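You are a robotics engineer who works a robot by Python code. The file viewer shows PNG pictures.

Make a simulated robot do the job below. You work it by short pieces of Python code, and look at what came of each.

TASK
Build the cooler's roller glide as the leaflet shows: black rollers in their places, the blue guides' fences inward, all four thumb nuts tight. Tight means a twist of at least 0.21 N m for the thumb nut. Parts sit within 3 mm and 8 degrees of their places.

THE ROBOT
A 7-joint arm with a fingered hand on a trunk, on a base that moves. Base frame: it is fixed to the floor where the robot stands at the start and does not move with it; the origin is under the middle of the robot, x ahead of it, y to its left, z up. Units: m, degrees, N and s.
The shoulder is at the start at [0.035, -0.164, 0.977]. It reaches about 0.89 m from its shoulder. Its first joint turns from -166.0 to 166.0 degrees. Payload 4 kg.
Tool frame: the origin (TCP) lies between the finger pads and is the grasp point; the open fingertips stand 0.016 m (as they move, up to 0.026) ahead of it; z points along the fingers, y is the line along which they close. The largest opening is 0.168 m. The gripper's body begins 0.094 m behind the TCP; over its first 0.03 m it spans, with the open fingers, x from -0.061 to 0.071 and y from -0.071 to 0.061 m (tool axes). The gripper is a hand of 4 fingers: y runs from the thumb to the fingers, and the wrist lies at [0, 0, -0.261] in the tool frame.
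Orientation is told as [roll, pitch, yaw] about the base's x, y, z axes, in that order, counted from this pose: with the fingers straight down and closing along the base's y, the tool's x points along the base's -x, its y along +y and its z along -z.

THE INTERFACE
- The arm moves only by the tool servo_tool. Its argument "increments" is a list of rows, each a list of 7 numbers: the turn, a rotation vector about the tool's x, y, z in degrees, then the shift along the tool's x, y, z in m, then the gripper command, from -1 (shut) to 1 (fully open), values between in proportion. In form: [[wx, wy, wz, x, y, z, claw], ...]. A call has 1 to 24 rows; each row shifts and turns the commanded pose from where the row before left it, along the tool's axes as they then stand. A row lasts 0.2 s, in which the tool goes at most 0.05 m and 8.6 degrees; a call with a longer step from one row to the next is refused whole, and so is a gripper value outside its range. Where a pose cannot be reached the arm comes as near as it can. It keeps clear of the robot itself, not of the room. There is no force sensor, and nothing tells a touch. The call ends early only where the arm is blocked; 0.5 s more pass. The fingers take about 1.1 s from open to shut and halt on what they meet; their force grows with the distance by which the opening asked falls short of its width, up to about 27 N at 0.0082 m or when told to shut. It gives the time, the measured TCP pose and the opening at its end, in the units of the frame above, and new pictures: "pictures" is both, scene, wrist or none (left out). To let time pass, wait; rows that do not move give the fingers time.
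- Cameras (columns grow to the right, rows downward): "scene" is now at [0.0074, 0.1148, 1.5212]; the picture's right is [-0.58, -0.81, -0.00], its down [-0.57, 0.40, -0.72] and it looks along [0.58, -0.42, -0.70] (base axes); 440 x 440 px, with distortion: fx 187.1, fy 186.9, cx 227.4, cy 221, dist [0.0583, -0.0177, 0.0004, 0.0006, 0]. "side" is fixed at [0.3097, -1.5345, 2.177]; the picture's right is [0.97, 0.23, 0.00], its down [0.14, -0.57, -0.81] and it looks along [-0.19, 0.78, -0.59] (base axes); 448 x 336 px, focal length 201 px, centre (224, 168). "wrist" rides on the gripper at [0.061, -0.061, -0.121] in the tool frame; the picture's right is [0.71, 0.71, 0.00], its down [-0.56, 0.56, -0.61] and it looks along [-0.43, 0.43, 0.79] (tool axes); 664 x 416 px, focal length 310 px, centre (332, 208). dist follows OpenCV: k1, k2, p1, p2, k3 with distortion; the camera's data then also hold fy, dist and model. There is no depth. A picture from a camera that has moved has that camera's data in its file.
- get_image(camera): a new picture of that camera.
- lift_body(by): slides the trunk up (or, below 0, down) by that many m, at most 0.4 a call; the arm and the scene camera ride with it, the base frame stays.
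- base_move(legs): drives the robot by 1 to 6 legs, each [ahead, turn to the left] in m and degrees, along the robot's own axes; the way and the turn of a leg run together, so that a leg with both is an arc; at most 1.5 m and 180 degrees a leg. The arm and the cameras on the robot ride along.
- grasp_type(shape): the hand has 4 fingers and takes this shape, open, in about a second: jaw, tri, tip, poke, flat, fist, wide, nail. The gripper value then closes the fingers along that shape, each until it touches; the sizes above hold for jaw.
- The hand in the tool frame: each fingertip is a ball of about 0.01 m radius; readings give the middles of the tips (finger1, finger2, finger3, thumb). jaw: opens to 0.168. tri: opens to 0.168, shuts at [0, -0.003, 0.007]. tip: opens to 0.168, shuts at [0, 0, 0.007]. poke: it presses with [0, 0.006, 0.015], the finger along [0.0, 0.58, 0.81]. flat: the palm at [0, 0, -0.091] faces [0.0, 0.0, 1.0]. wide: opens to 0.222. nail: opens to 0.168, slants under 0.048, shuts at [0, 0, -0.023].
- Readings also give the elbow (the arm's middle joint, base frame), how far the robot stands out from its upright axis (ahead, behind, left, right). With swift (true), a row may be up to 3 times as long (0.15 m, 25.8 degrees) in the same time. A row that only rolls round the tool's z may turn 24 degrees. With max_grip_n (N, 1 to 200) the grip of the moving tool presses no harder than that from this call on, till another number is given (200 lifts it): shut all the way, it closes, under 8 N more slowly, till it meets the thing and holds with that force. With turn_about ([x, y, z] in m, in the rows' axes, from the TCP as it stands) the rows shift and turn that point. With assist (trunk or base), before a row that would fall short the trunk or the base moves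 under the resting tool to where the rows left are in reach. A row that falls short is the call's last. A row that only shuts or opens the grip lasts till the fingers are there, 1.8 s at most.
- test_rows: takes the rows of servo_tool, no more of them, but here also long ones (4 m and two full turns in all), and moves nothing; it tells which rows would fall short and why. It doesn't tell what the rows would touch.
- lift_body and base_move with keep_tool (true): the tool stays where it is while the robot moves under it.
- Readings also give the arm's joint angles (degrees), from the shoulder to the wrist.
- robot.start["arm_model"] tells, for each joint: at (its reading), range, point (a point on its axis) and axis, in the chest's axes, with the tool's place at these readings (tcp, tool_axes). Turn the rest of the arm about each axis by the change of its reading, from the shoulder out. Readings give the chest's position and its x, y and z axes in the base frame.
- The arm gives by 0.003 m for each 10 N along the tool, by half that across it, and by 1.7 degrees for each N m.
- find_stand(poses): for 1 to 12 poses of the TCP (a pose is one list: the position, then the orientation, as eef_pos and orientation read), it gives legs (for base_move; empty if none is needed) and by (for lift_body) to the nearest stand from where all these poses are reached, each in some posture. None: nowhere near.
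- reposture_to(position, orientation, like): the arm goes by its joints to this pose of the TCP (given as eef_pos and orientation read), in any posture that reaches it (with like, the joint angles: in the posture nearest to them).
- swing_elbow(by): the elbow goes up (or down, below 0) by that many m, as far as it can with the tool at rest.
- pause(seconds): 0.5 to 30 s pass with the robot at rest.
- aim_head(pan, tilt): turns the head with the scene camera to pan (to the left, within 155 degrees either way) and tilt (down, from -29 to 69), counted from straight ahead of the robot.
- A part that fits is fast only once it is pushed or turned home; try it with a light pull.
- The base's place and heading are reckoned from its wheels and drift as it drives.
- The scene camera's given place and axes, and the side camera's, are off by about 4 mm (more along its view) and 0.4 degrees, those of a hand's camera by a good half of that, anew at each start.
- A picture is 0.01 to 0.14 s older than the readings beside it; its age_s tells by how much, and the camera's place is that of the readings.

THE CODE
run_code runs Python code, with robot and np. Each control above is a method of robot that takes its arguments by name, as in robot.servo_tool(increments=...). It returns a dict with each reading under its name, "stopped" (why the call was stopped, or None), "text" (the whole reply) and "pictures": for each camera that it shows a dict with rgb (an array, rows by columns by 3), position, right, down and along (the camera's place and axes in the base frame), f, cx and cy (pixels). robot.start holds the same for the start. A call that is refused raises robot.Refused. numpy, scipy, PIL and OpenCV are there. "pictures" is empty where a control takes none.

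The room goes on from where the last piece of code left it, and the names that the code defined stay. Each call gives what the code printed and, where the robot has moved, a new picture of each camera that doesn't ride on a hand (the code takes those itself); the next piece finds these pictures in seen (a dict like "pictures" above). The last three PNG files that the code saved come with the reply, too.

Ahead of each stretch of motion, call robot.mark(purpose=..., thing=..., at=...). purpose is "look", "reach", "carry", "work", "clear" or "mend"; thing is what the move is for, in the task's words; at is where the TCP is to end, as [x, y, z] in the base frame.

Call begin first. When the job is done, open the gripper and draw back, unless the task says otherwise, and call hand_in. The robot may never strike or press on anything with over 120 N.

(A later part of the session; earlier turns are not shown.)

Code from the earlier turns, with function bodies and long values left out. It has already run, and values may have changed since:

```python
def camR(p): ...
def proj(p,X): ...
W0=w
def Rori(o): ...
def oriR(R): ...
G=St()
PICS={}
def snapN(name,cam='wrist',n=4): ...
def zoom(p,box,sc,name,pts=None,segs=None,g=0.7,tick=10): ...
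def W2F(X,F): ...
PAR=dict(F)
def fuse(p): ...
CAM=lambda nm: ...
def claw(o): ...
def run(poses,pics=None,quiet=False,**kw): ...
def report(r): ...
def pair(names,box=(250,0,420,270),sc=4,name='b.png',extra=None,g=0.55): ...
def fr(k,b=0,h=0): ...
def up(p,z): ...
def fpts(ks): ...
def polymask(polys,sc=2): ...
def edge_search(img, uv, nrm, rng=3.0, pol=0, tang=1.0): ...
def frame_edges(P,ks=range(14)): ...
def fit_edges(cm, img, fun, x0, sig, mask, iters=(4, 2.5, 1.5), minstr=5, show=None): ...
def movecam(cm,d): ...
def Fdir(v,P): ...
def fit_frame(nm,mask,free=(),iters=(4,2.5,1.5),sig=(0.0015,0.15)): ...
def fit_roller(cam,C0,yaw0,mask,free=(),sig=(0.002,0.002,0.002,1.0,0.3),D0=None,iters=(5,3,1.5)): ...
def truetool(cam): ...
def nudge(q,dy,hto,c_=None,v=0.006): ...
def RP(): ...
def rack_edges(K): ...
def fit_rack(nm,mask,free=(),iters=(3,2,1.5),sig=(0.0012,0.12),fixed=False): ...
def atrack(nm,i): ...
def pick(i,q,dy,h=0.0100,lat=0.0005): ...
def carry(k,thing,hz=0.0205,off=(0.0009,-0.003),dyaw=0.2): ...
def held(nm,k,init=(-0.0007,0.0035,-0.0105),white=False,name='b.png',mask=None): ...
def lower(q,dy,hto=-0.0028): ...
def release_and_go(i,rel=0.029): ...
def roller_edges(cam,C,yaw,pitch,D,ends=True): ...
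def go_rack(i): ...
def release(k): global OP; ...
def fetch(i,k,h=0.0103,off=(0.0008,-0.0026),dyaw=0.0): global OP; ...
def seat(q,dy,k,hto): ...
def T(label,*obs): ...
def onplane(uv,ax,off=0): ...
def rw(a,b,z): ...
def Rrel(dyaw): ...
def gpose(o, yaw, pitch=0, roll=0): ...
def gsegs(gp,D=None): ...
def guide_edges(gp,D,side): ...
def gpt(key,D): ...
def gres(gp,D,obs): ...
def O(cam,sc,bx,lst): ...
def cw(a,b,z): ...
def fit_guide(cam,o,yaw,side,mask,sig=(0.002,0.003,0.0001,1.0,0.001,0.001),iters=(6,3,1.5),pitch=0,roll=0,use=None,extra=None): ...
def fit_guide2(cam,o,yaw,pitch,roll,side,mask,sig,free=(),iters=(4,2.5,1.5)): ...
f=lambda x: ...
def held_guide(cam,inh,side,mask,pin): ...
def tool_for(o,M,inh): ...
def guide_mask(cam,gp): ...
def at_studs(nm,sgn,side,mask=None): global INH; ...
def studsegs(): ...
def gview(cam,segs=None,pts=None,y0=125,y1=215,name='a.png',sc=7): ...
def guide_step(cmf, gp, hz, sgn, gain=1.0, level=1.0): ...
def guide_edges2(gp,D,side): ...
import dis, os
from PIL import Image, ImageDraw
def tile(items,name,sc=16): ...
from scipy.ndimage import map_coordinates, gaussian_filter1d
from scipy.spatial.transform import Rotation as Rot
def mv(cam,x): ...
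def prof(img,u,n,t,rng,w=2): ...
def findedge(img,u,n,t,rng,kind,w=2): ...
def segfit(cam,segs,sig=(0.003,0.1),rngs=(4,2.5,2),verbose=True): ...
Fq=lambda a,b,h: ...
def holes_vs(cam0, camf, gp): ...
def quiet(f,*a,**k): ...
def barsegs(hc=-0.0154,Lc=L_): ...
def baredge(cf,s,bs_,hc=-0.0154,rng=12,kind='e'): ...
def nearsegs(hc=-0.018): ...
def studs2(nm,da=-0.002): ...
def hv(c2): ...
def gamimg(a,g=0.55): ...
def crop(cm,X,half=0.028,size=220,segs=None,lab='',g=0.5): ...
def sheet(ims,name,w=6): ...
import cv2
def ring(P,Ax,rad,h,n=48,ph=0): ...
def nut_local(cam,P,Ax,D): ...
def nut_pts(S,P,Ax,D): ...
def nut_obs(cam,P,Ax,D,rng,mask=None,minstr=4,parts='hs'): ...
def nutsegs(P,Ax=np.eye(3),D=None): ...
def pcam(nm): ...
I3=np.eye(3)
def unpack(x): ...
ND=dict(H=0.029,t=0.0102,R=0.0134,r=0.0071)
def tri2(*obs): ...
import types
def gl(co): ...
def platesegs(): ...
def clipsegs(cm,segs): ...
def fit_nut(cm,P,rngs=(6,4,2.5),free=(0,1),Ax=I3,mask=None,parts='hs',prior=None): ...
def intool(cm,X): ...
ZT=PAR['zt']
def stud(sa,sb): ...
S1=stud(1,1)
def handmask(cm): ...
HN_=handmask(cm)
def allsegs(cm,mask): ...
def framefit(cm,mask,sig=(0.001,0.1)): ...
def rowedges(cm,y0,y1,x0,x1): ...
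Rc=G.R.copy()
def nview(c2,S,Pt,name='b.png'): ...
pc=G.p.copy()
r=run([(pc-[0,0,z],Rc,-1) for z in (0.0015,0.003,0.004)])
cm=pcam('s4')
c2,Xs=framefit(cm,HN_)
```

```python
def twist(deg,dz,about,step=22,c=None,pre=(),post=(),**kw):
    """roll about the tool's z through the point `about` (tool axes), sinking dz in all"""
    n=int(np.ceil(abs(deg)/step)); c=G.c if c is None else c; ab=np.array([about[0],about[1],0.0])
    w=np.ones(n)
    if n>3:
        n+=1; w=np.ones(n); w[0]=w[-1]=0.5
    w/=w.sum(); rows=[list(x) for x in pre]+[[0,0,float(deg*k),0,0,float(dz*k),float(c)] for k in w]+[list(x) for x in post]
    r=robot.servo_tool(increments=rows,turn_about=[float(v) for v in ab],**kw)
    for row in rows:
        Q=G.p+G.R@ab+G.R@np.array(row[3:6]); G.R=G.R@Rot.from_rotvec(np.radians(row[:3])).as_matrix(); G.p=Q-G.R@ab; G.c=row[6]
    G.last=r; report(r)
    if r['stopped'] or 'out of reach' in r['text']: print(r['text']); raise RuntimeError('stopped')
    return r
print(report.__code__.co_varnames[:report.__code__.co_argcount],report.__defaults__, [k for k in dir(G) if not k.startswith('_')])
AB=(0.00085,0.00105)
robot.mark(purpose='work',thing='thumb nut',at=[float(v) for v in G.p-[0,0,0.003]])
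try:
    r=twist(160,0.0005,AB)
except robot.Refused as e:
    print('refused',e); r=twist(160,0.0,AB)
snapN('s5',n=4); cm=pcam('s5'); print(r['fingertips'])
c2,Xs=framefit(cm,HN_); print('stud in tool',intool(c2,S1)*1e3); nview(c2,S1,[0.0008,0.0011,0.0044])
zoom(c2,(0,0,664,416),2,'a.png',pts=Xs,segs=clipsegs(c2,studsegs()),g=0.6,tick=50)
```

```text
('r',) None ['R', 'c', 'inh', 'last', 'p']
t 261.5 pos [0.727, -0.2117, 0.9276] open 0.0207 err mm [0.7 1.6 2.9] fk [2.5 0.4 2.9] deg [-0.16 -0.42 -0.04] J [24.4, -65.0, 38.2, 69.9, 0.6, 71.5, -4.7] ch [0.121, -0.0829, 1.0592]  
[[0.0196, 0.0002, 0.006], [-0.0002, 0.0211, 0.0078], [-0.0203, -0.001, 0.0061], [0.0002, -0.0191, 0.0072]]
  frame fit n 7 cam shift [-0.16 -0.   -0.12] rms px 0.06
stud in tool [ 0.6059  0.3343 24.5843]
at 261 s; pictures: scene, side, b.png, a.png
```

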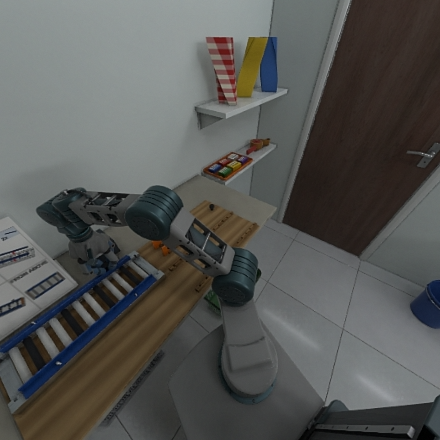

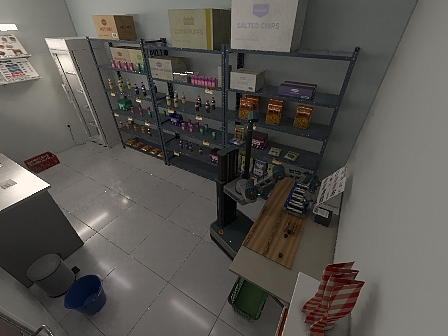

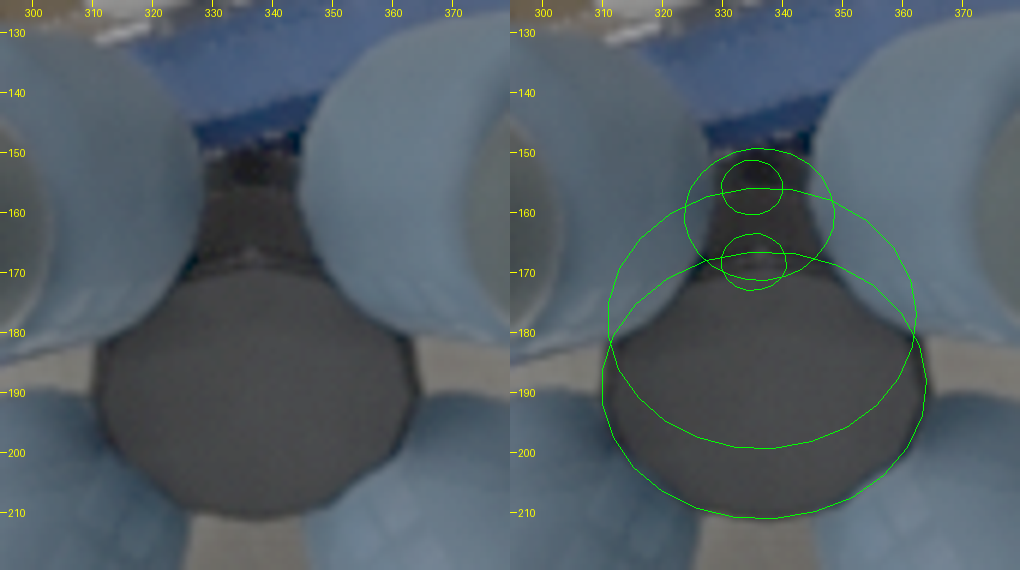

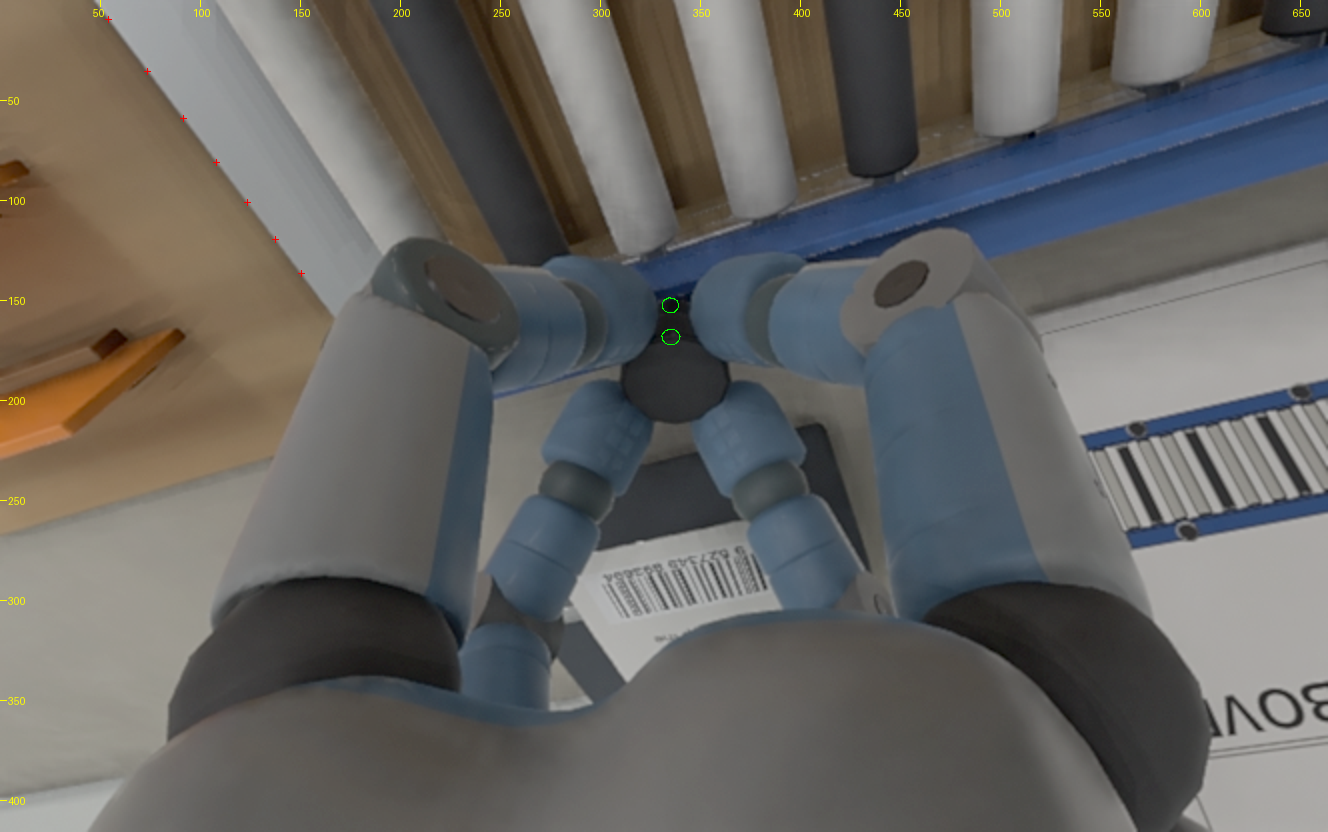

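```python
r=twist(168,0.0,AB)
snapN('s6',n=4); cm=pcam('s6'); print(r['fingertips'],r["joints allow a turn about the tool's z of"])
c2,Xs=framefit(cm,HN_); print('stud in tool',intool(c2,S1)*1e3); nview(c2,S1,[0.0008,0.0011,0.0044])
zoom(c2,(0,0,664,416),2,'a.png',pts=Xs,segs=clipsegs(c2,studsegs()),g=0.6,tick=50)
```

```text
t 263.6 pos [0.7289, -0.2113, 0.9266] open 0.0207 err mm [ 1.  -0.2  1.9] fk [ 1.7 -1.   0.4] deg [-0.06 -0.32 -0.19] J [14.4, -53.1, 32.7, 78.4, 0.2, 68.6, 161.9] ch [0.1192, -0.0825, 1.054]  
[[0.0196, 0.0002, 0.006], [-0.0002, 0.0211, 0.0078], [-0.0203, -0.001, 0.0061], [0.0002, -0.0191, 0.0072]] [10.0, -330.0]
  frame fit n 15 cam shift [-0.08  0.57  0.51] rms px 0.2
stud in tool [ 0.0522  1.9179 23.3749]
at 264 s; pictures: scene, side, b.png, a.png
```

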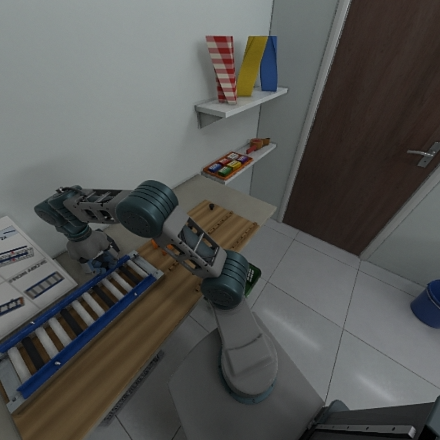

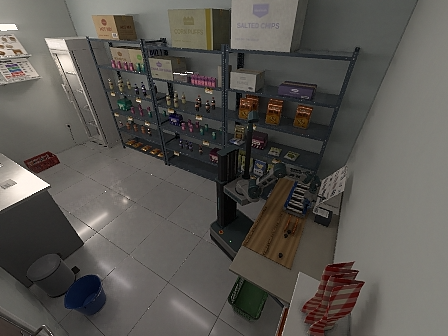

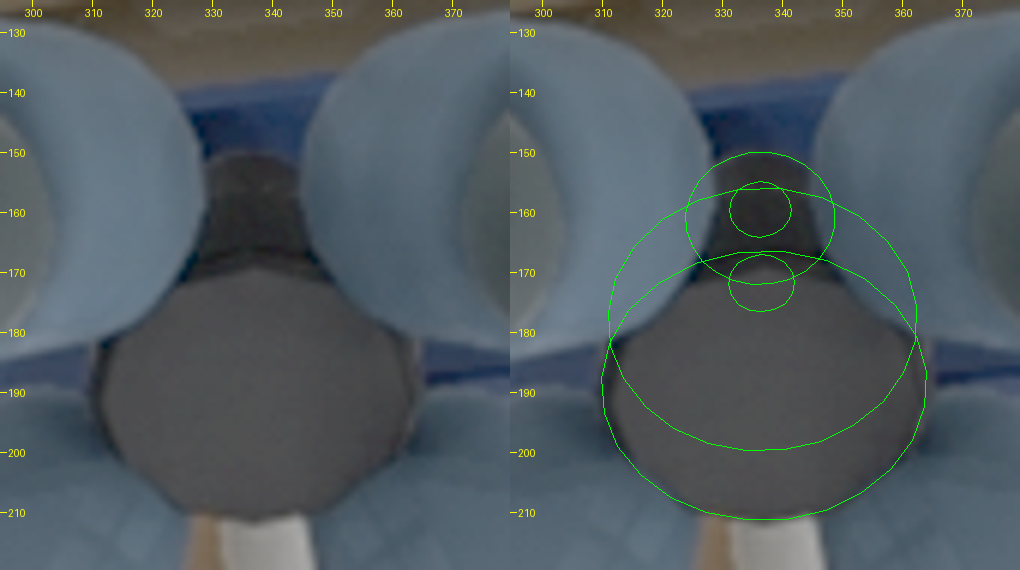

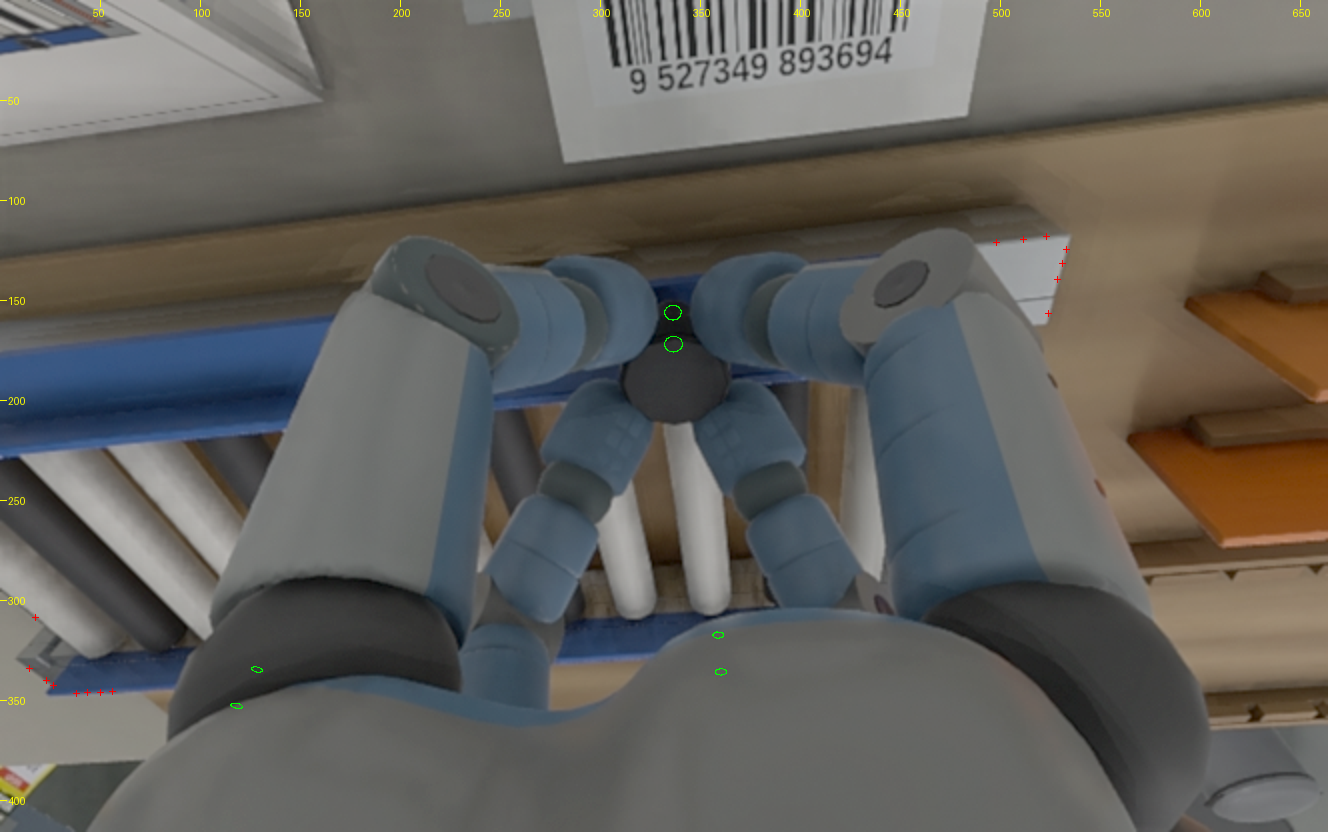

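```python
CR=claw(0.034)
r=twist(-328,0.0,AB,step=24,c=CR,pre=[[0,0,0,0,0,-0.0015,CR],[0,0,0,0,0,0,CR]])
snapN('s7',n=4); cm=pcam('s7'); print(r['fingertips'],r["joints allow a turn about the tool's z of"])
HN2=cv2.dilate(HN_.astype(np.uint8),np.ones((21,21),np.uint8))>0
c2,Xs=framefit(cm,HN2); print('stud in tool',intool(c2,S1)*1e3)
def nut_on(c2,S,z0):
    P=np.r_[S[:2],z0]; P1,ob=quiet(fit_nut,c2,P,free=(2,),rngs=(4,2.5)); P3,ob=quiet(fit_nut,c2,P1,free=(0,1,2),rngs=(2.5,2))
    print('  nut gap over flange mm (on axis)',round((P1[2]-ND['H']-ZT-0.0042)*1e3,2),' free fit',np.round((np.ravel(W2F(P3,PAR))-np.ravel(W2F(np.r_[S[:2],ZT+0.0042+ND['H']],PAR)))*1e3,2),'n',len(ob),' in tool',np.round(intool(c2,P1)*1e3,2)); return P1
P1=nut_on(c2,S1,0.922); nview(c2,S1,intool(c2,P1))
```

```text
t 267.4 pos [0.7288, -0.2125, 0.9257] open 0.0356 err mm [ 0.4 -0.8 -0.5] fk [ 1.  -0.6 -1. ] deg [ 0.17  0.14 -0.22] J [27.4, -68.0, 41.5, 64.3, -0.7, 74.3, -163.3] ch [0.1196, -0.0822, 1.0569]  
Traceback (most recent call last):
  File "code17", line 26, in camof
    q=adj(cam0(nm),he,d)
          ~~~~^^^^
  File "code17", line 23, in cam0
    if 'fz' not in p: p['fz']=fuse(p)
                              ~~~~^^^
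  File "code17", line 18, in fuse
    rd=p['rd'];t1,R1=tcp_of(p);t2,R2,_=fk(rd['joint angles'],rd);t3,R3=np.array(rd['eef_pos']),Rori(rd['orientation'])
                     ~~~~~~^^^
  File "code11", line 3, in tcp_of
    R=camR(p)@CR.T;return p['position']-R@CAMT,R
              ^^^^
AttributeError: 'float' object has no attribute 'T'
at 267 s; pictures: scene, side
```

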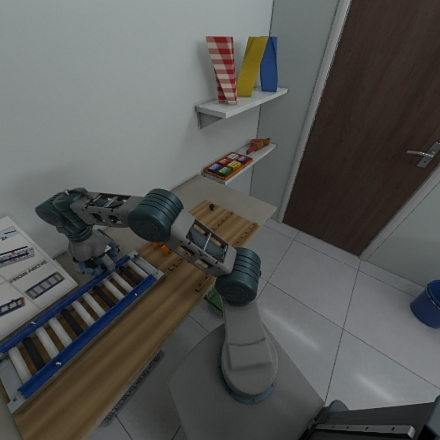

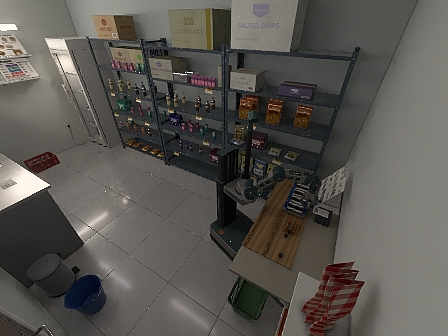

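```python
import linecache
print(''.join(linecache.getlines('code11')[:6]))
used=set()
for n_,f_ in list(globals().items()):
    if isinstance(f_,types.FunctionType) and f_.__code__.co_filename.startswith('code'): used|=gl(f_.__code__)
import builtins
print(sorted(k for k in used if not hasattr(builtins,k) and not isinstance(globals().get(k),(types.FunctionType,types.ModuleType))))
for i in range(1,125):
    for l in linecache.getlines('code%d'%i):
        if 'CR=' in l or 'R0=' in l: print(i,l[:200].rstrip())
```

```text
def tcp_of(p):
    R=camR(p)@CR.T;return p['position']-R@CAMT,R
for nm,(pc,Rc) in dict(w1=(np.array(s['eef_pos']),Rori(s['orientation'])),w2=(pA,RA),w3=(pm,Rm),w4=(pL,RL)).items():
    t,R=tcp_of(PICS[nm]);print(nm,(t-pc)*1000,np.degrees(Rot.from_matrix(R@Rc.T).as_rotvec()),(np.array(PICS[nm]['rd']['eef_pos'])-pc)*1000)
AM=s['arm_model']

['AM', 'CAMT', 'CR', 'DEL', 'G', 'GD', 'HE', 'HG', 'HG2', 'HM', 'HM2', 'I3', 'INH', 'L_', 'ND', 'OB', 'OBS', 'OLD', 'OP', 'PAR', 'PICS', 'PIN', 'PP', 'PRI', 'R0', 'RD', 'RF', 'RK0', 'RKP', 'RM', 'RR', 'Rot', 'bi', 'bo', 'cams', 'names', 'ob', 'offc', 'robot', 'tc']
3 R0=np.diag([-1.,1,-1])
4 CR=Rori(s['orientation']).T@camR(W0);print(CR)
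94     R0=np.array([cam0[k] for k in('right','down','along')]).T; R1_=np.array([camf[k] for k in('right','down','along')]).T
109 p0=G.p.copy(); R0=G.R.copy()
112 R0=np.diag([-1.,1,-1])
at 267 s; pictures: none, as the robot has not moved
```

```python
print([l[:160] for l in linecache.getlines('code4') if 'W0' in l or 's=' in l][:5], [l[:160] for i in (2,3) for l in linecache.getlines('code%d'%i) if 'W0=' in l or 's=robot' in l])
CLR=claw(0.034)
CR=Rori(robot.start['orientation']).T@camR(W0); print(CR)
for nm in ('s1','s6','gn'):
    f1=fuse(PICS[nm]); f0=PICS[nm]['fz']; print([float(np.abs(np.array(f1[k],float)-np.array(f0[k],float)).max()) for k in (('position','along') if isinstance(f0,dict) else range(len(f0)))])
cm=pcam('s7'); print(r['fingertips'],r["joints allow a turn about the tool's z of"])
HN2=cv2.dilate(HN_.astype(np.uint8),np.ones((21,21),np.uint8))>0
c2,Xs=framefit(cm,HN2); print('stud in tool',intool(c2,S1)*1e3)
def nut_on(c2,S,z0):
    P=np.r_[S[:2],z0]; P1,ob=quiet(fit_nut,c2,P,free=(2,),rngs=(4,2.5)); P3,ob=quiet(fit_nut,c2,P1,free=(0,1,2),rngs=(2.5,2))
    print('  nut gap over flange mm (on axis)',round((P1[2]-ND['H']-ZT-0.0042)*1e3,2),' free fit',np.round((np.ravel(W2F(P3,PAR))-np.ravel(W2F(np.r_[S[:2],ZT+0.0042+ND['H']],PAR)))*1e3,2),'n',len(ob),' in tool',np.round(intool(c2,P1)*1e3,2)); return P1
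P1=nut_on(c2,S1,0.922); nview(c2,S1,intool(c2,P1))
```

```text
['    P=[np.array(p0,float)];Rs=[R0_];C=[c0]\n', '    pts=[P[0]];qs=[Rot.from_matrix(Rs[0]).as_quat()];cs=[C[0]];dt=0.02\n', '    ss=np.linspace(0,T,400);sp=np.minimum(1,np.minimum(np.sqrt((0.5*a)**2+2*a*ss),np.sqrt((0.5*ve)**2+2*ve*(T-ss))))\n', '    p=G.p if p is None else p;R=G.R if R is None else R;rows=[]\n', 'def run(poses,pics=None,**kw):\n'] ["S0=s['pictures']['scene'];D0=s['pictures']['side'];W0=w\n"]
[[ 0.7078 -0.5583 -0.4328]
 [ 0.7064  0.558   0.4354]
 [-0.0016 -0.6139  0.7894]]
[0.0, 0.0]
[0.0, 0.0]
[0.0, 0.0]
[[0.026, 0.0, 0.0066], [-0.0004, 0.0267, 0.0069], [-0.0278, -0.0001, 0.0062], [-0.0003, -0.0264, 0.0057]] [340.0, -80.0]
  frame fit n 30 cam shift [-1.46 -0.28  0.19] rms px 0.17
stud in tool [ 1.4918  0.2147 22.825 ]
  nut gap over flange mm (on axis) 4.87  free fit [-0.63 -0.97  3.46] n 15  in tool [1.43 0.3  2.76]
at 267 s; pictures: b.png
```

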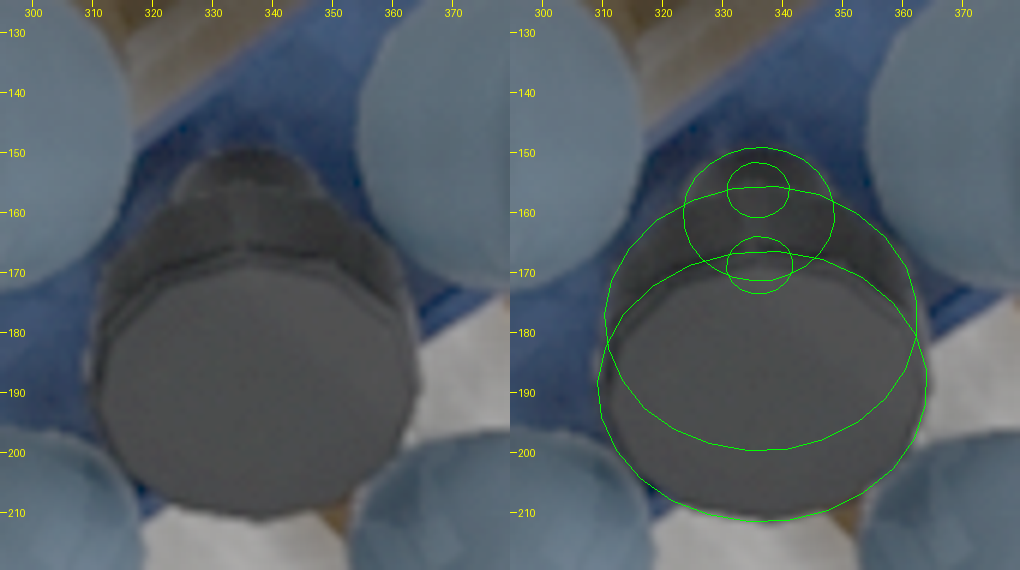

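```python
def nut_check(nm,S,closed=True):
    snapN(nm,n=3); cm=pcam(nm); c2,Xs=framefit(cm,HN_ if closed else HN2); print('  stud in tool',np.round(intool(c2,S)*1e3,2),G.last['fingertips']); return c2
r=twist(328,0.0011,AB,step=24,c=-1,pre=[[0,0,0,0,0,0,-1]],max_grip_n=8)
c2=nut_check('s8',S1); nview(c2,S1,[0.0008,0.0011,0.0044])
```

```text
t 271.5 pos [0.7278, -0.2111, 0.924] open 0.0255 err mm [-0.1  0.  -1.1] fk [ 1.6 -0.3  0.2] deg [-0.02 -0.2  -0.49] J [15.9, -54.9, 33.6, 77.5, 0.1, 68.7, 162.6] ch [0.1199, -0.082, 1.0572]  
  frame fit n 15 cam shift [-0.17 -0.72 -0.41] rms px 0.1
  stud in tool [ 0.99  0.16 21.37] [[0.0213, 0.0007, 0.0059], [-0.0003, 0.0214, 0.0062], [-0.0204, 0.0003, 0.0066], [0.0002, -0.0204, 0.0043]]
at 271 s; pictures: scene, side, b.png
```

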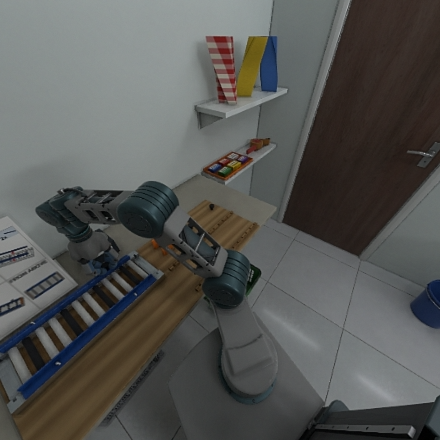

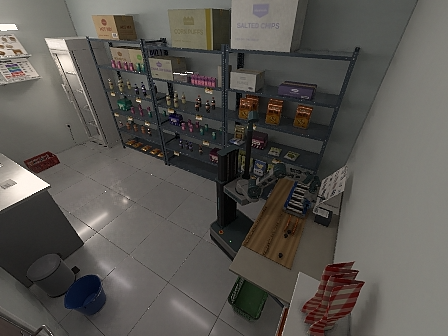

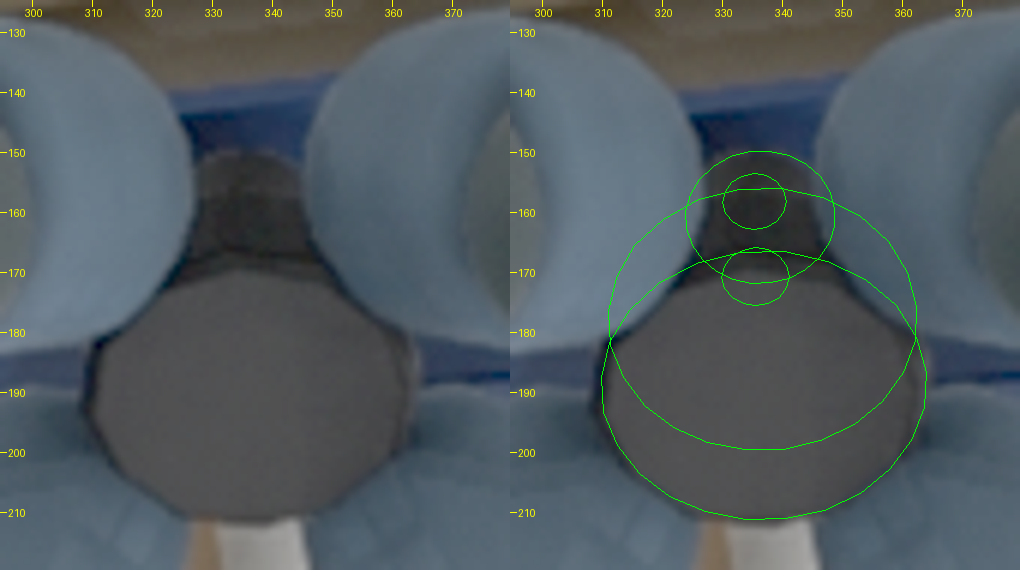

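```python
r=twist(-328,0.0,AB,step=24,c=CLR,pre=[[0,0,0,0,0,0,CLR]])
c2=nut_check('s9',S1,False); P1=nut_on(c2,S1,0.922); nview(c2,S1,intool(c2,P1))
```

```text
t 275.8 pos [0.7307, -0.2111, 0.9256] open 0.0333 err mm [2.3 0.6 0.5] fk [ 1.9 -0.4  0.4] deg [ 0.09 -0.27 -0.2 ] J [27.8, -68.6, 41.4, 64.4, -0.2, 73.9, -163.6] ch [0.1201, -0.082, 1.0569]  
  frame fit n 30 cam shift [-1.11 -0.55 -0.37] rms px 0.17
  stud in tool [ 1.56  1.26 21.82] [[0.0261, 0.0007, 0.0075], [0.0002, 0.0267, 0.007], [-0.0254, -0.0001, 0.0058], [-0.0003, -0.0269, 0.0063]]
  nut gap over flange mm (on axis) 4.17  free fit [0.86 1.62 6.33] n 11  in tool [1.52 1.18 2.44]
at 276 s; pictures: scene, side, b.png
```

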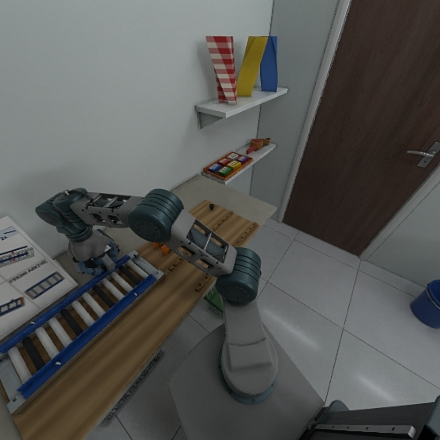

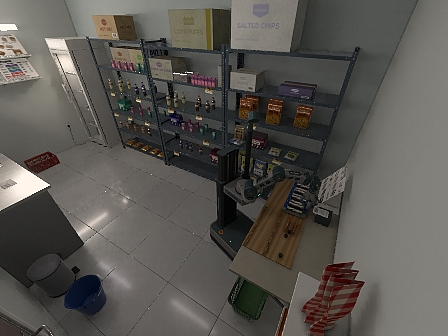

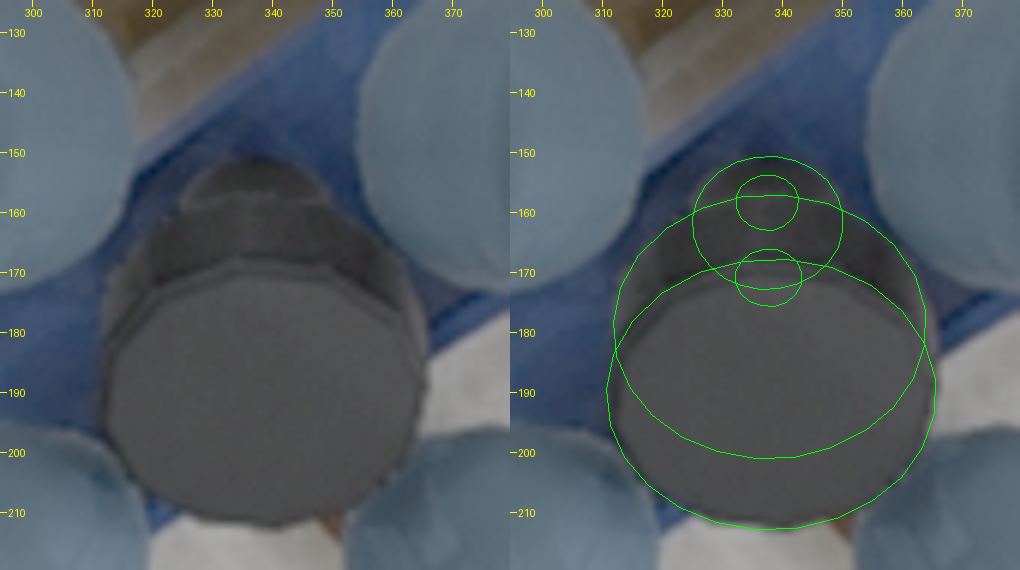

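```python
def nut_phase(c2,P,show=None,rr=(0.0105,0.0150)):
    """angle (mod 30 deg) of the head's corners in the world, from the rim of its top face"""
    img=np.asarray(c2['rgb'],float).mean(2); an=np.radians(np.arange(0,360,2.0)); rs=np.arange(0.008,0.0165,0.0001)
    P=np.array(P,float)
    for it in range(3):
        X=P+np.stack([np.outer(np.cos(an),rs),np.outer(np.sin(an),rs),np.zeros((len(an),len(rs)))],-1); U=proj(c2,X.reshape(-1,3))
        V=map_coordinates(img,[U[:,1],U[:,0]],order=3).reshape(len(an),len(rs)); base=np.median(V[:,:15])
        dv=np.abs(gaussian_filter1d(V,1.5,axis=0,mode='wrap')-base)/base
        # first drop or rise from the flat top's grey, going outward
        rho=np.full(len(an),np.nan)
        for i in range(len(an)):
            j=np.argmax(dv[i]>0.16)
            if j>0 and rr[0]<rs[j]<rr[1] and V[i,j]<base: rho[i]=np.interp(0.16,dv[i,j-1:j+1],rs[j-1:j+1])
        ok=np.isfinite(rho)
        for k in range(3):
            A=np.stack([np.ones_like(an)]+[f(m*an) for m in (1,2,12) for f in (np.cos,np.sin)],1); co=np.linalg.lstsq(A[ok],rho[ok],rcond=None)[0]; e=rho-A@co; ok=ok&(np.abs(np.nan_to_num(e,nan=1))<max(2.5*np.std(e[ok]),1e-4))
        P[:2]+=np.clip(co[1:3],-0.001,0.001)*(it<2)
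    if show is not None: show.append(np.array(Image.fromarray(gamimg(V.T/base*70,0.7)).resize((1080,170),Image.BICUBIC).convert('RGB')))
    return np.degrees(np.arctan2(co[6],co[5]))/12%30, np.hypot(co[5],co[6])*1e3, int(ok.sum()), co[0]*1e3
sh_=[]
for nm in ('s1','s4','s5','s6','s7','s8','s9'):
    c3=pcam(nm); tp,tR=truetool(c3); ph=nut_phase(c3,tp+tR@np.array([0.0008,0.0011,0.0044]),sh_); yaw=oriR(tR)[2]
    print(nm,np.round(ph,2),'yaw',round(yaw,1),'rel hand',round((ph[0]-yaw)%30,1))
Image.fromarray(np.concatenate(sh_,0)).save('a.png')
```

```text
s1 [  3.41   0.22 115.    11.6 ] yaw 79.6 rel hand 13.8
s4 [  3.36   0.22 119.    11.71] yaw 79.4 rel hand 13.9
s5 [ 25.1    0.06 101.    11.77] yaw -80.0 rel hand 15.1
s6 [ 6.19  0.18 91.   11.58] yaw 111.8 rel hand 14.4
s7 [  8.89   0.09 136.    12.43] yaw 79.8 rel hand 19.1
s8 [ 10.39   0.08 134.    11.61] yaw 111.5 rel hand 18.9
s9 [ 11.93   0.13 129.    12.35] yaw 79.9 rel hand 22.1
at 276 s; pictures: a.png
```

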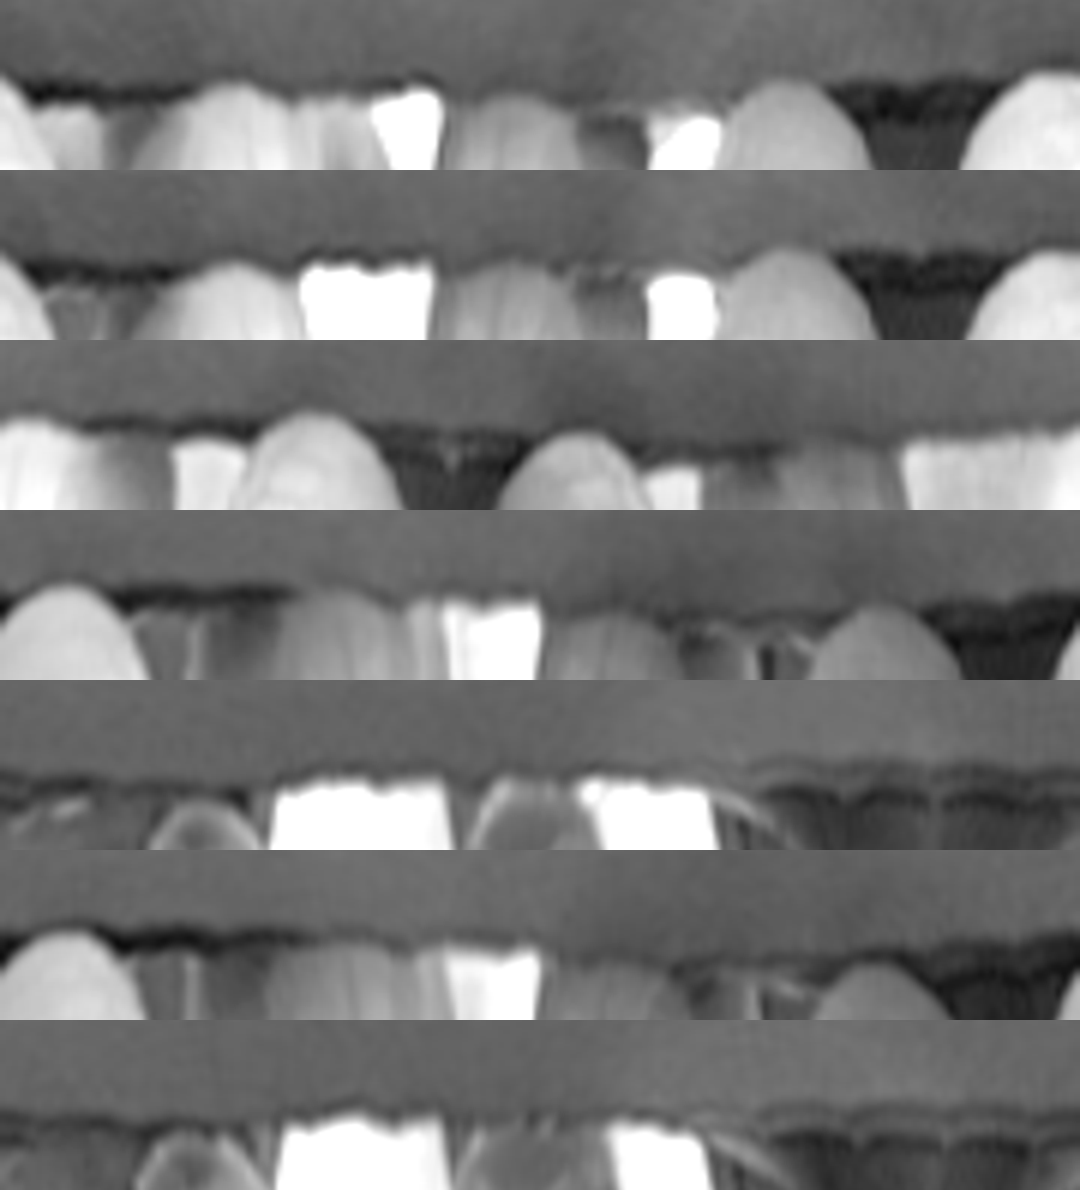

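```python
def relphase(c2,Pt=(0.0008,0.0011,0.0044)):
    tp,tR=truetool(c2); ph=nut_phase(c2,tp+tR@np.array(Pt)); yaw=oriR(tR)[2]
    print('  head angle world %.1f  rel hand %.1f  (amp %.2f n %d) yaw %.1f'%(ph[0],(ph[0]-yaw)%30,ph[1],ph[2],yaw)); return ph[0],(ph[0]-yaw)%30
w0,h0=relphase(c2)
r=twist(315,0.0009,AB,step=24,c=-1,pre=[[0,0,0,0,0,0,-1]],max_grip_n=4)
c2=nut_check('s10',S1); w1_,h1_=relphase(c2); nview(c2,S1,[0.0008,0.0011,0.0044])
```

```text
head angle world 12.0  rel hand 22.1  (amp 0.13 n 129) yaw 79.9
t 280.0 pos [0.7287, -0.2111, 0.9244] open 0.0225 err mm [ 1.1 -0.1  0.2] fk [ 2.2  0.2 -0.1] deg [-0.17 -0.29 -0.76] J [15.9, -55.1, 33.6, 77.8, 0.5, 68.3, 149.7] ch [0.1202, -0.0818, 1.0576]  
  frame fit n 1 cam shift [0.16 0.   0.12] rms px 0.75
  stud in tool [ 0.06  0.79 21.2 ] [[0.0206, -0.0001, 0.0065], [0.0011, 0.0219, 0.0067], [-0.0207, -0.0001, 0.0058], [0.0006, -0.02, 0.0063]]
  head angle world 29.1  rel hand 24.8  (amp 0.10 n 139) yaw 124.3
at 280 s; pictures: scene, side, b.png
```

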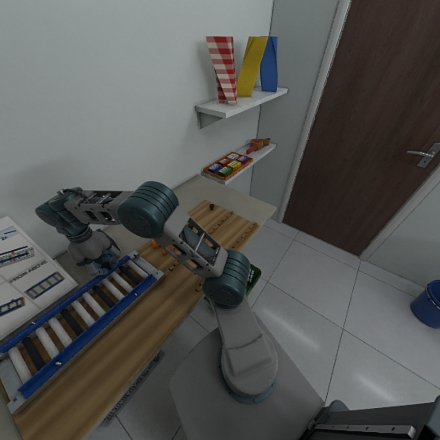

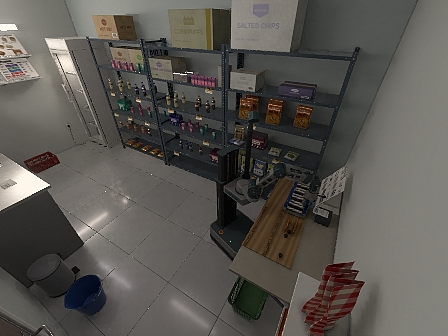

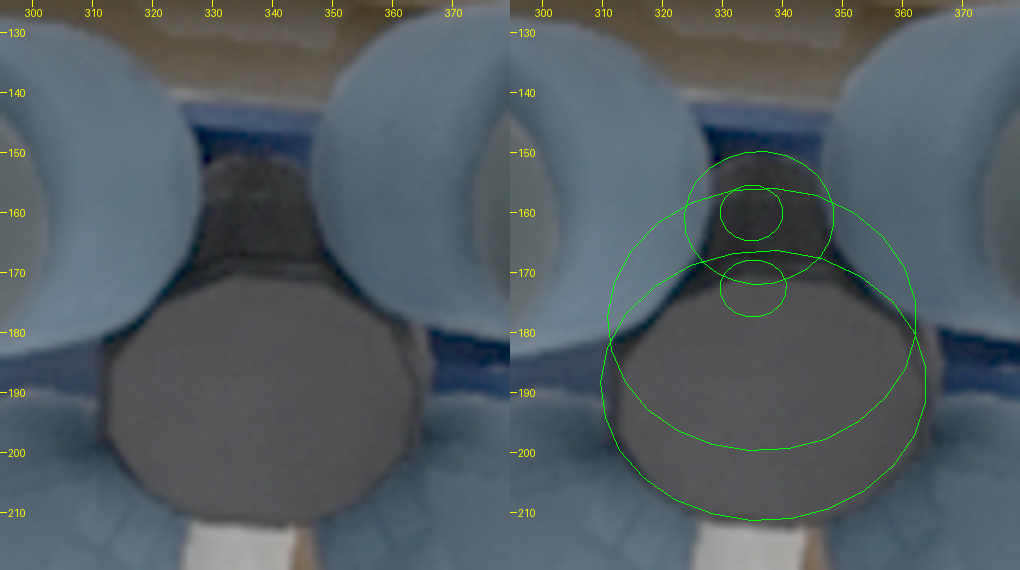

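```python
r=twist(-315,0.0,AB,step=24,c=CLR,pre=[[0,0,0,0,0,0,CLR]])
c2=nut_check('s11',S1,False); P1=nut_on(c2,S1,0.921); w0,h0=relphase(c2); nview(c2,S1,intool(c2,P1),'a.png')
r=twist(315,0.0008,AB,step=24,c=-1,pre=[[0,0,0,0,0,0,-1]],max_grip_n=4)
c2=nut_check('s12',S1); w1_,h1_=relphase(c2); nview(c2,S1,[0.0008,0.0011,0.0044])
```

```text
t 284.4 pos [0.7289, -0.2112, 0.9243] open 0.0339 err mm [0.5 0.5 0.1] fk [1.3 0.6 0. ] deg [0.08 0.13 0.09] J [28.4, -69.3, 42.3, 63.2, -0.4, 74.6, -163.6] ch [0.1201, -0.0817, 1.0573]  
  frame fit n 31 cam shift [-1.26 -0.05 -0.27] rms px 0.18
  stud in tool [ 2.21  0.59 20.57] [[0.0266, -0.0005, 0.0057], [-0.0002, 0.0261, 0.0063], [-0.0263, -0.0007, 0.0071], [-0.001, -0.026, 0.0069]]
  nut gap over flange mm (on axis) 3.25  free fit [-0.65 -0.91  1.97] n 12  in tool [2.19 0.64 2.13]
  head angle world 29.8  rel hand 9.7  (amp 0.15 n 128) yaw 80.2
t 288.6 pos [0.7289, -0.21, 0.9237] open 0.0225 err mm [1.3 1.  0.3] fk [1.5 1.3 0.2] deg [ 0.14 -0.07 -0.5 ] J [16.5, -55.6, 34.0, 77.1, -0.4, 68.8, 150.2] ch [0.1201, -0.0817, 1.0568]  
  frame fit n 2 cam shift [-0.53  0.22 -0.54] rms px 0.87
  stud in tool [ 1.67  2.19 19.84] [[0.0228, -0.0008, 0.006], [-0.0001, 0.0218, 0.0055], [-0.0191, 0.0003, 0.0074], [-0.0002, -0.0199, 0.0075]]
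  head angle world 15.6  rel hand 11.1  (amp 0.11 n 124) yaw 124.5
at 289 s; pictures: scene, side, a.png, b.png
```

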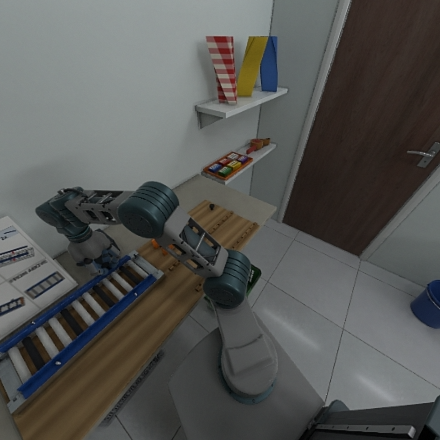

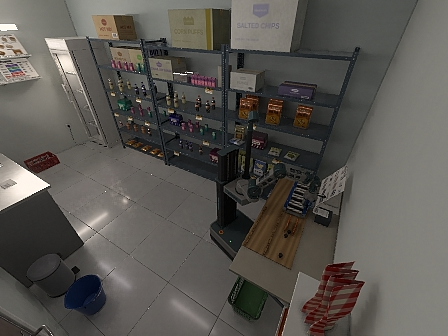

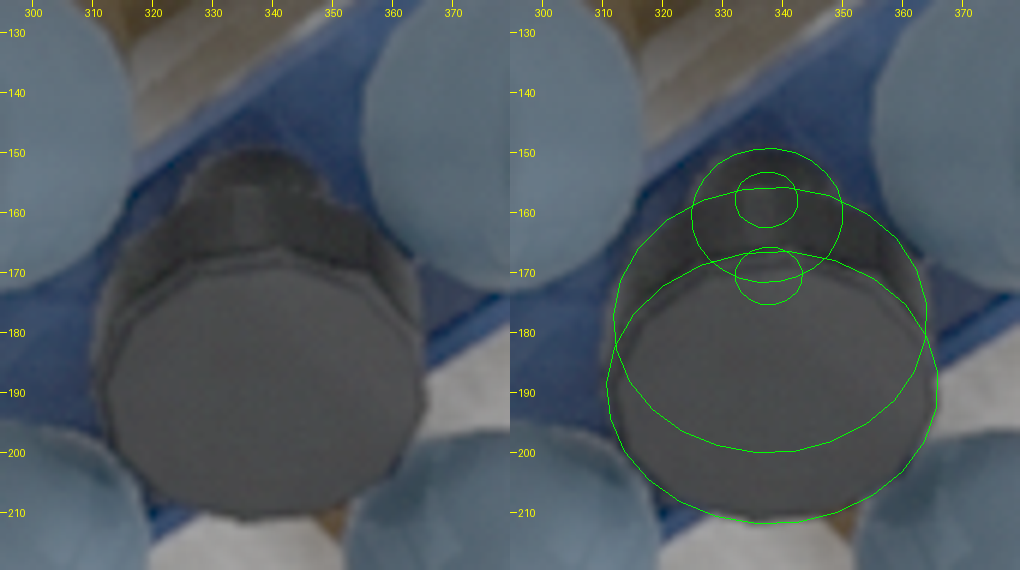

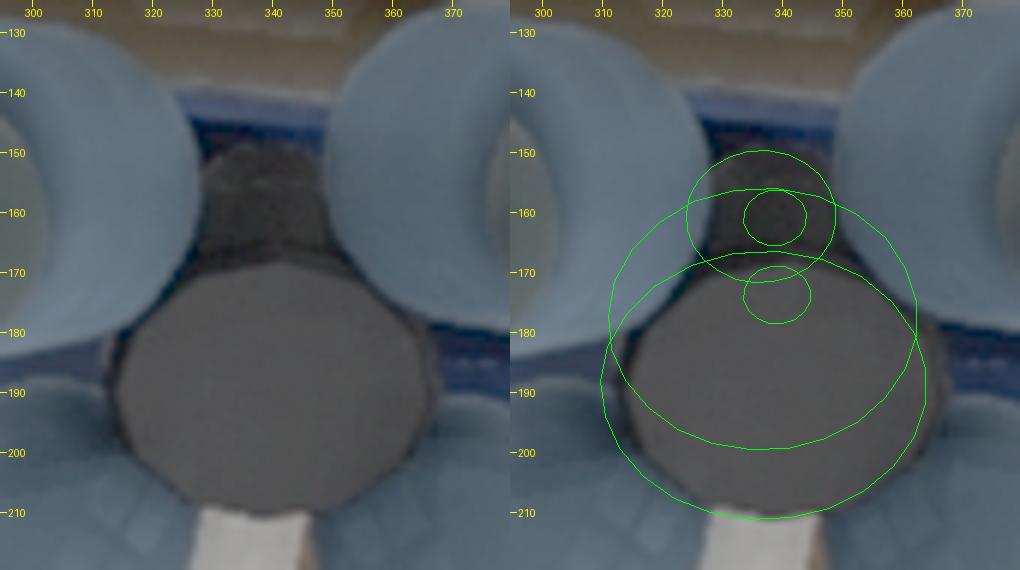

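```python
r=twist(-315,0.0,AB,step=24,c=CLR,pre=[[0,0,0,0,0,0,CLR]])
c2=nut_check('s13',S1,False); P1=nut_on(c2,S1,0.920); w0,h0=relphase(c2); nview(c2,S1,intool(c2,P1),'a.png')
r=twist(315,0.0003,AB,step=24,c=-1,pre=[[0,0,0,0,0,0,-1]],max_grip_n=4)
c2=nut_check('s14',S1); w1_,h1_=relphase(c2); nview(c2,S1,[0.0008,0.0011,0.0044])
```

```text
t 293.0 pos [0.7297, -0.2097, 0.923] open 0.0356 err mm [ 1.3  2.  -0.4] fk [ 1.1  2.4 -2. ] deg [-0.06  0.    0.25] J [27.0, -68.1, 41.3, 64.9, 0.1, 73.8, -164.0] ch [0.1192, -0.0822, 1.0542]  
  frame fit n 8 cam shift [ 0.84 -0.85 -2.52] rms px 0.8
  stud in tool [ 1.46 -0.33 16.22] [[0.0271, 0.0, 0.0073], [0.0002, 0.0261, 0.0064], [-0.0275, 0.0, 0.0073], [-0.0002, -0.0275, 0.0065]]
  nut gap over flange mm (on axis) 0.28  free fit [-30.67 -57.63 -83.55] n 3  in tool [ 1.5  -0.34  0.75]
  head angle world 6.7  rel hand 16.4  (amp 0.91 n 28) yaw 80.3
t 297.7 pos [0.7309, -0.2177, 0.9247] open 0.0277 err mm [ 3.3 -6.7  1.6] fk [ 4.  -6.3  2.5] deg [-0.07 -0.79 -0.57] J [15.7, -54.3, 33.2, 77.8, 0.5, 68.2, 148.8] ch [0.1202, -0.083, 1.0561]  
Traceback (most recent call last):
  File "code121", line 23, in framefit
    c2,Xs,U=segfit(cm,allsegs(cm,mask),sig=sig,rngs=(3.5,2.5,2),verbose=False)
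            ~~~~~~^^^^^^^^^^^^^^^^^^^^^^^^^^^^^^^^^^^^^^^^^^^^^^^^^^^^^^^^^^^^
  File "code94", line 40, in segfit
    x=least_squares(res,x,loss='soft_l1',x_scale=1e-3).x
      ~~~~~~~~~~~~~^^^^^^^^^^^^^^^^^^^^^^^^^^^^^^^^^^^
  File "code94", line 39, in res
    def res(x): return np.r_[((proj(mv(cam,x),Xs)-U)*N).sum(1)*Wt/0.5,x[:3]/sig[0],x[3:]/np.radians(sig[1])]
                               ~~~~^^^^^^^^^^^^^^
  File "code2", line 19, in proj
    uv=cv2.projectPoints(c,np.zeros(3),np.zeros(3),K,d)[0].reshape(-1,2)
       ^^^^^^^^^^^^^^^^^^^^^^^^^^^^^^^^^^^^^^^^^^^^^^^^^^^^^^^^^^^
AttributeError: 'NoneType' object has no attribute 'reshape'
at 298 s; pictures: scene, side, a.png
```

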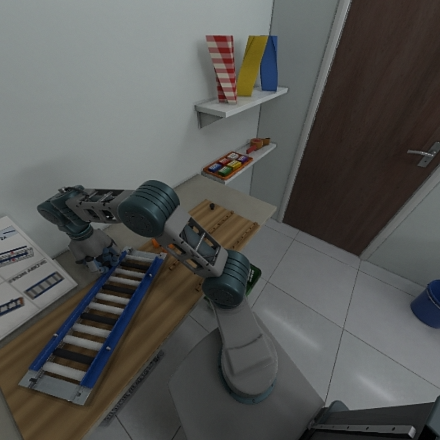

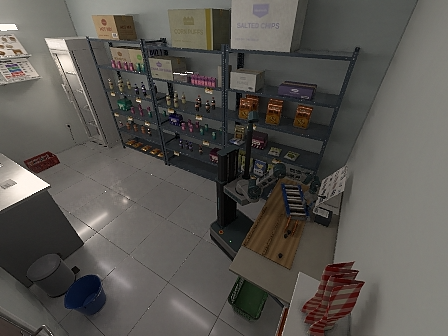

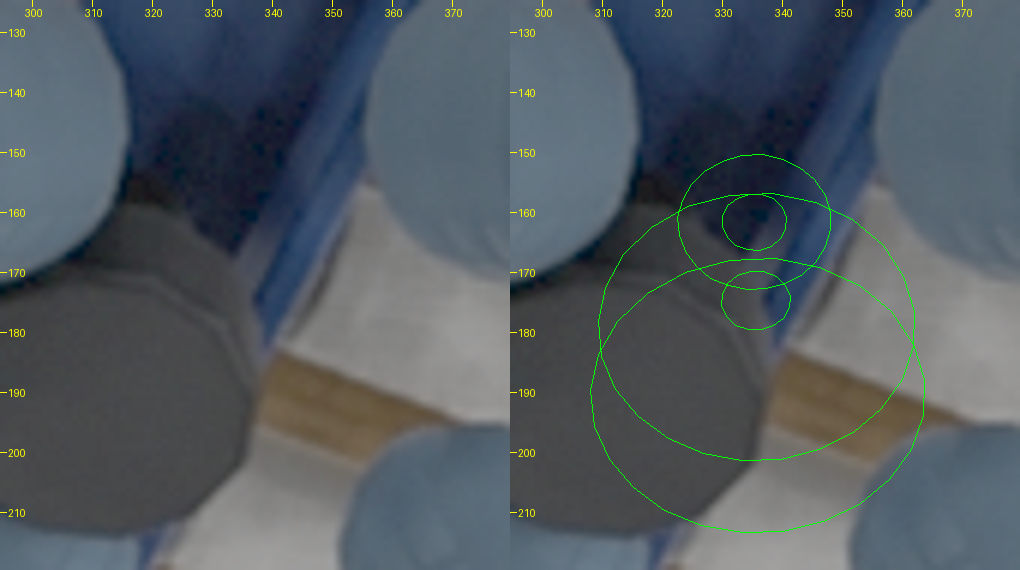

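```python
print(G.last['text'])
im=robot.get_image(camera='scene')['pictures']['scene']
zoom(im,(0,200,230,430),5,'b.png',g=0.6,tick=20)
A=gamimg(CAM('s13')['rgb'],0.6); B=gamimg(CAM('s14')['rgb'],0.6)
Image.fromarray(np.concatenate([A,B],0)).resize((1162,1456),Image.BICUBIC).save('a.png')
```

```text
time_s: 297.7
eef_pos: [0.7309, -0.2177, 0.9247]
orientation: [-0.6, 0.4, 124.4]
opening: 0.0277
shape: jaw
fingertips: [[0.0191, -0.0005, 0.0101], [0.0008, 0.0224, 0.0078], [-0.0229, 0.0004, 0.0044], [0.0004, -0.0231, 0.0047]]
joint angles: [15.7, -54.3, 33.2, 77.8, 0.5, 68.2, 148.8]
elbow: [0.4445, -0.2354, 1.2548]
joints allow a turn about the tool's z of: [20.0, -320.0]
trunk travel left (down, up): [-0.541, 0.049]
robot x, y, heading: [0.118, -0.0835, -34.9]
stands out: [0.683, 0.258, 0.311, 0.267]
chest position: [0.1202, -0.083, 1.0561]
chest axes: [[0.8202, -0.572, -0.0009], [0.572, 0.8202, 0.0008], [0.0003, -0.0012, 1.0]]
head pan, tilt: [-35.5, 44.2]
at 300 s; pictures: b.png, a.png
```

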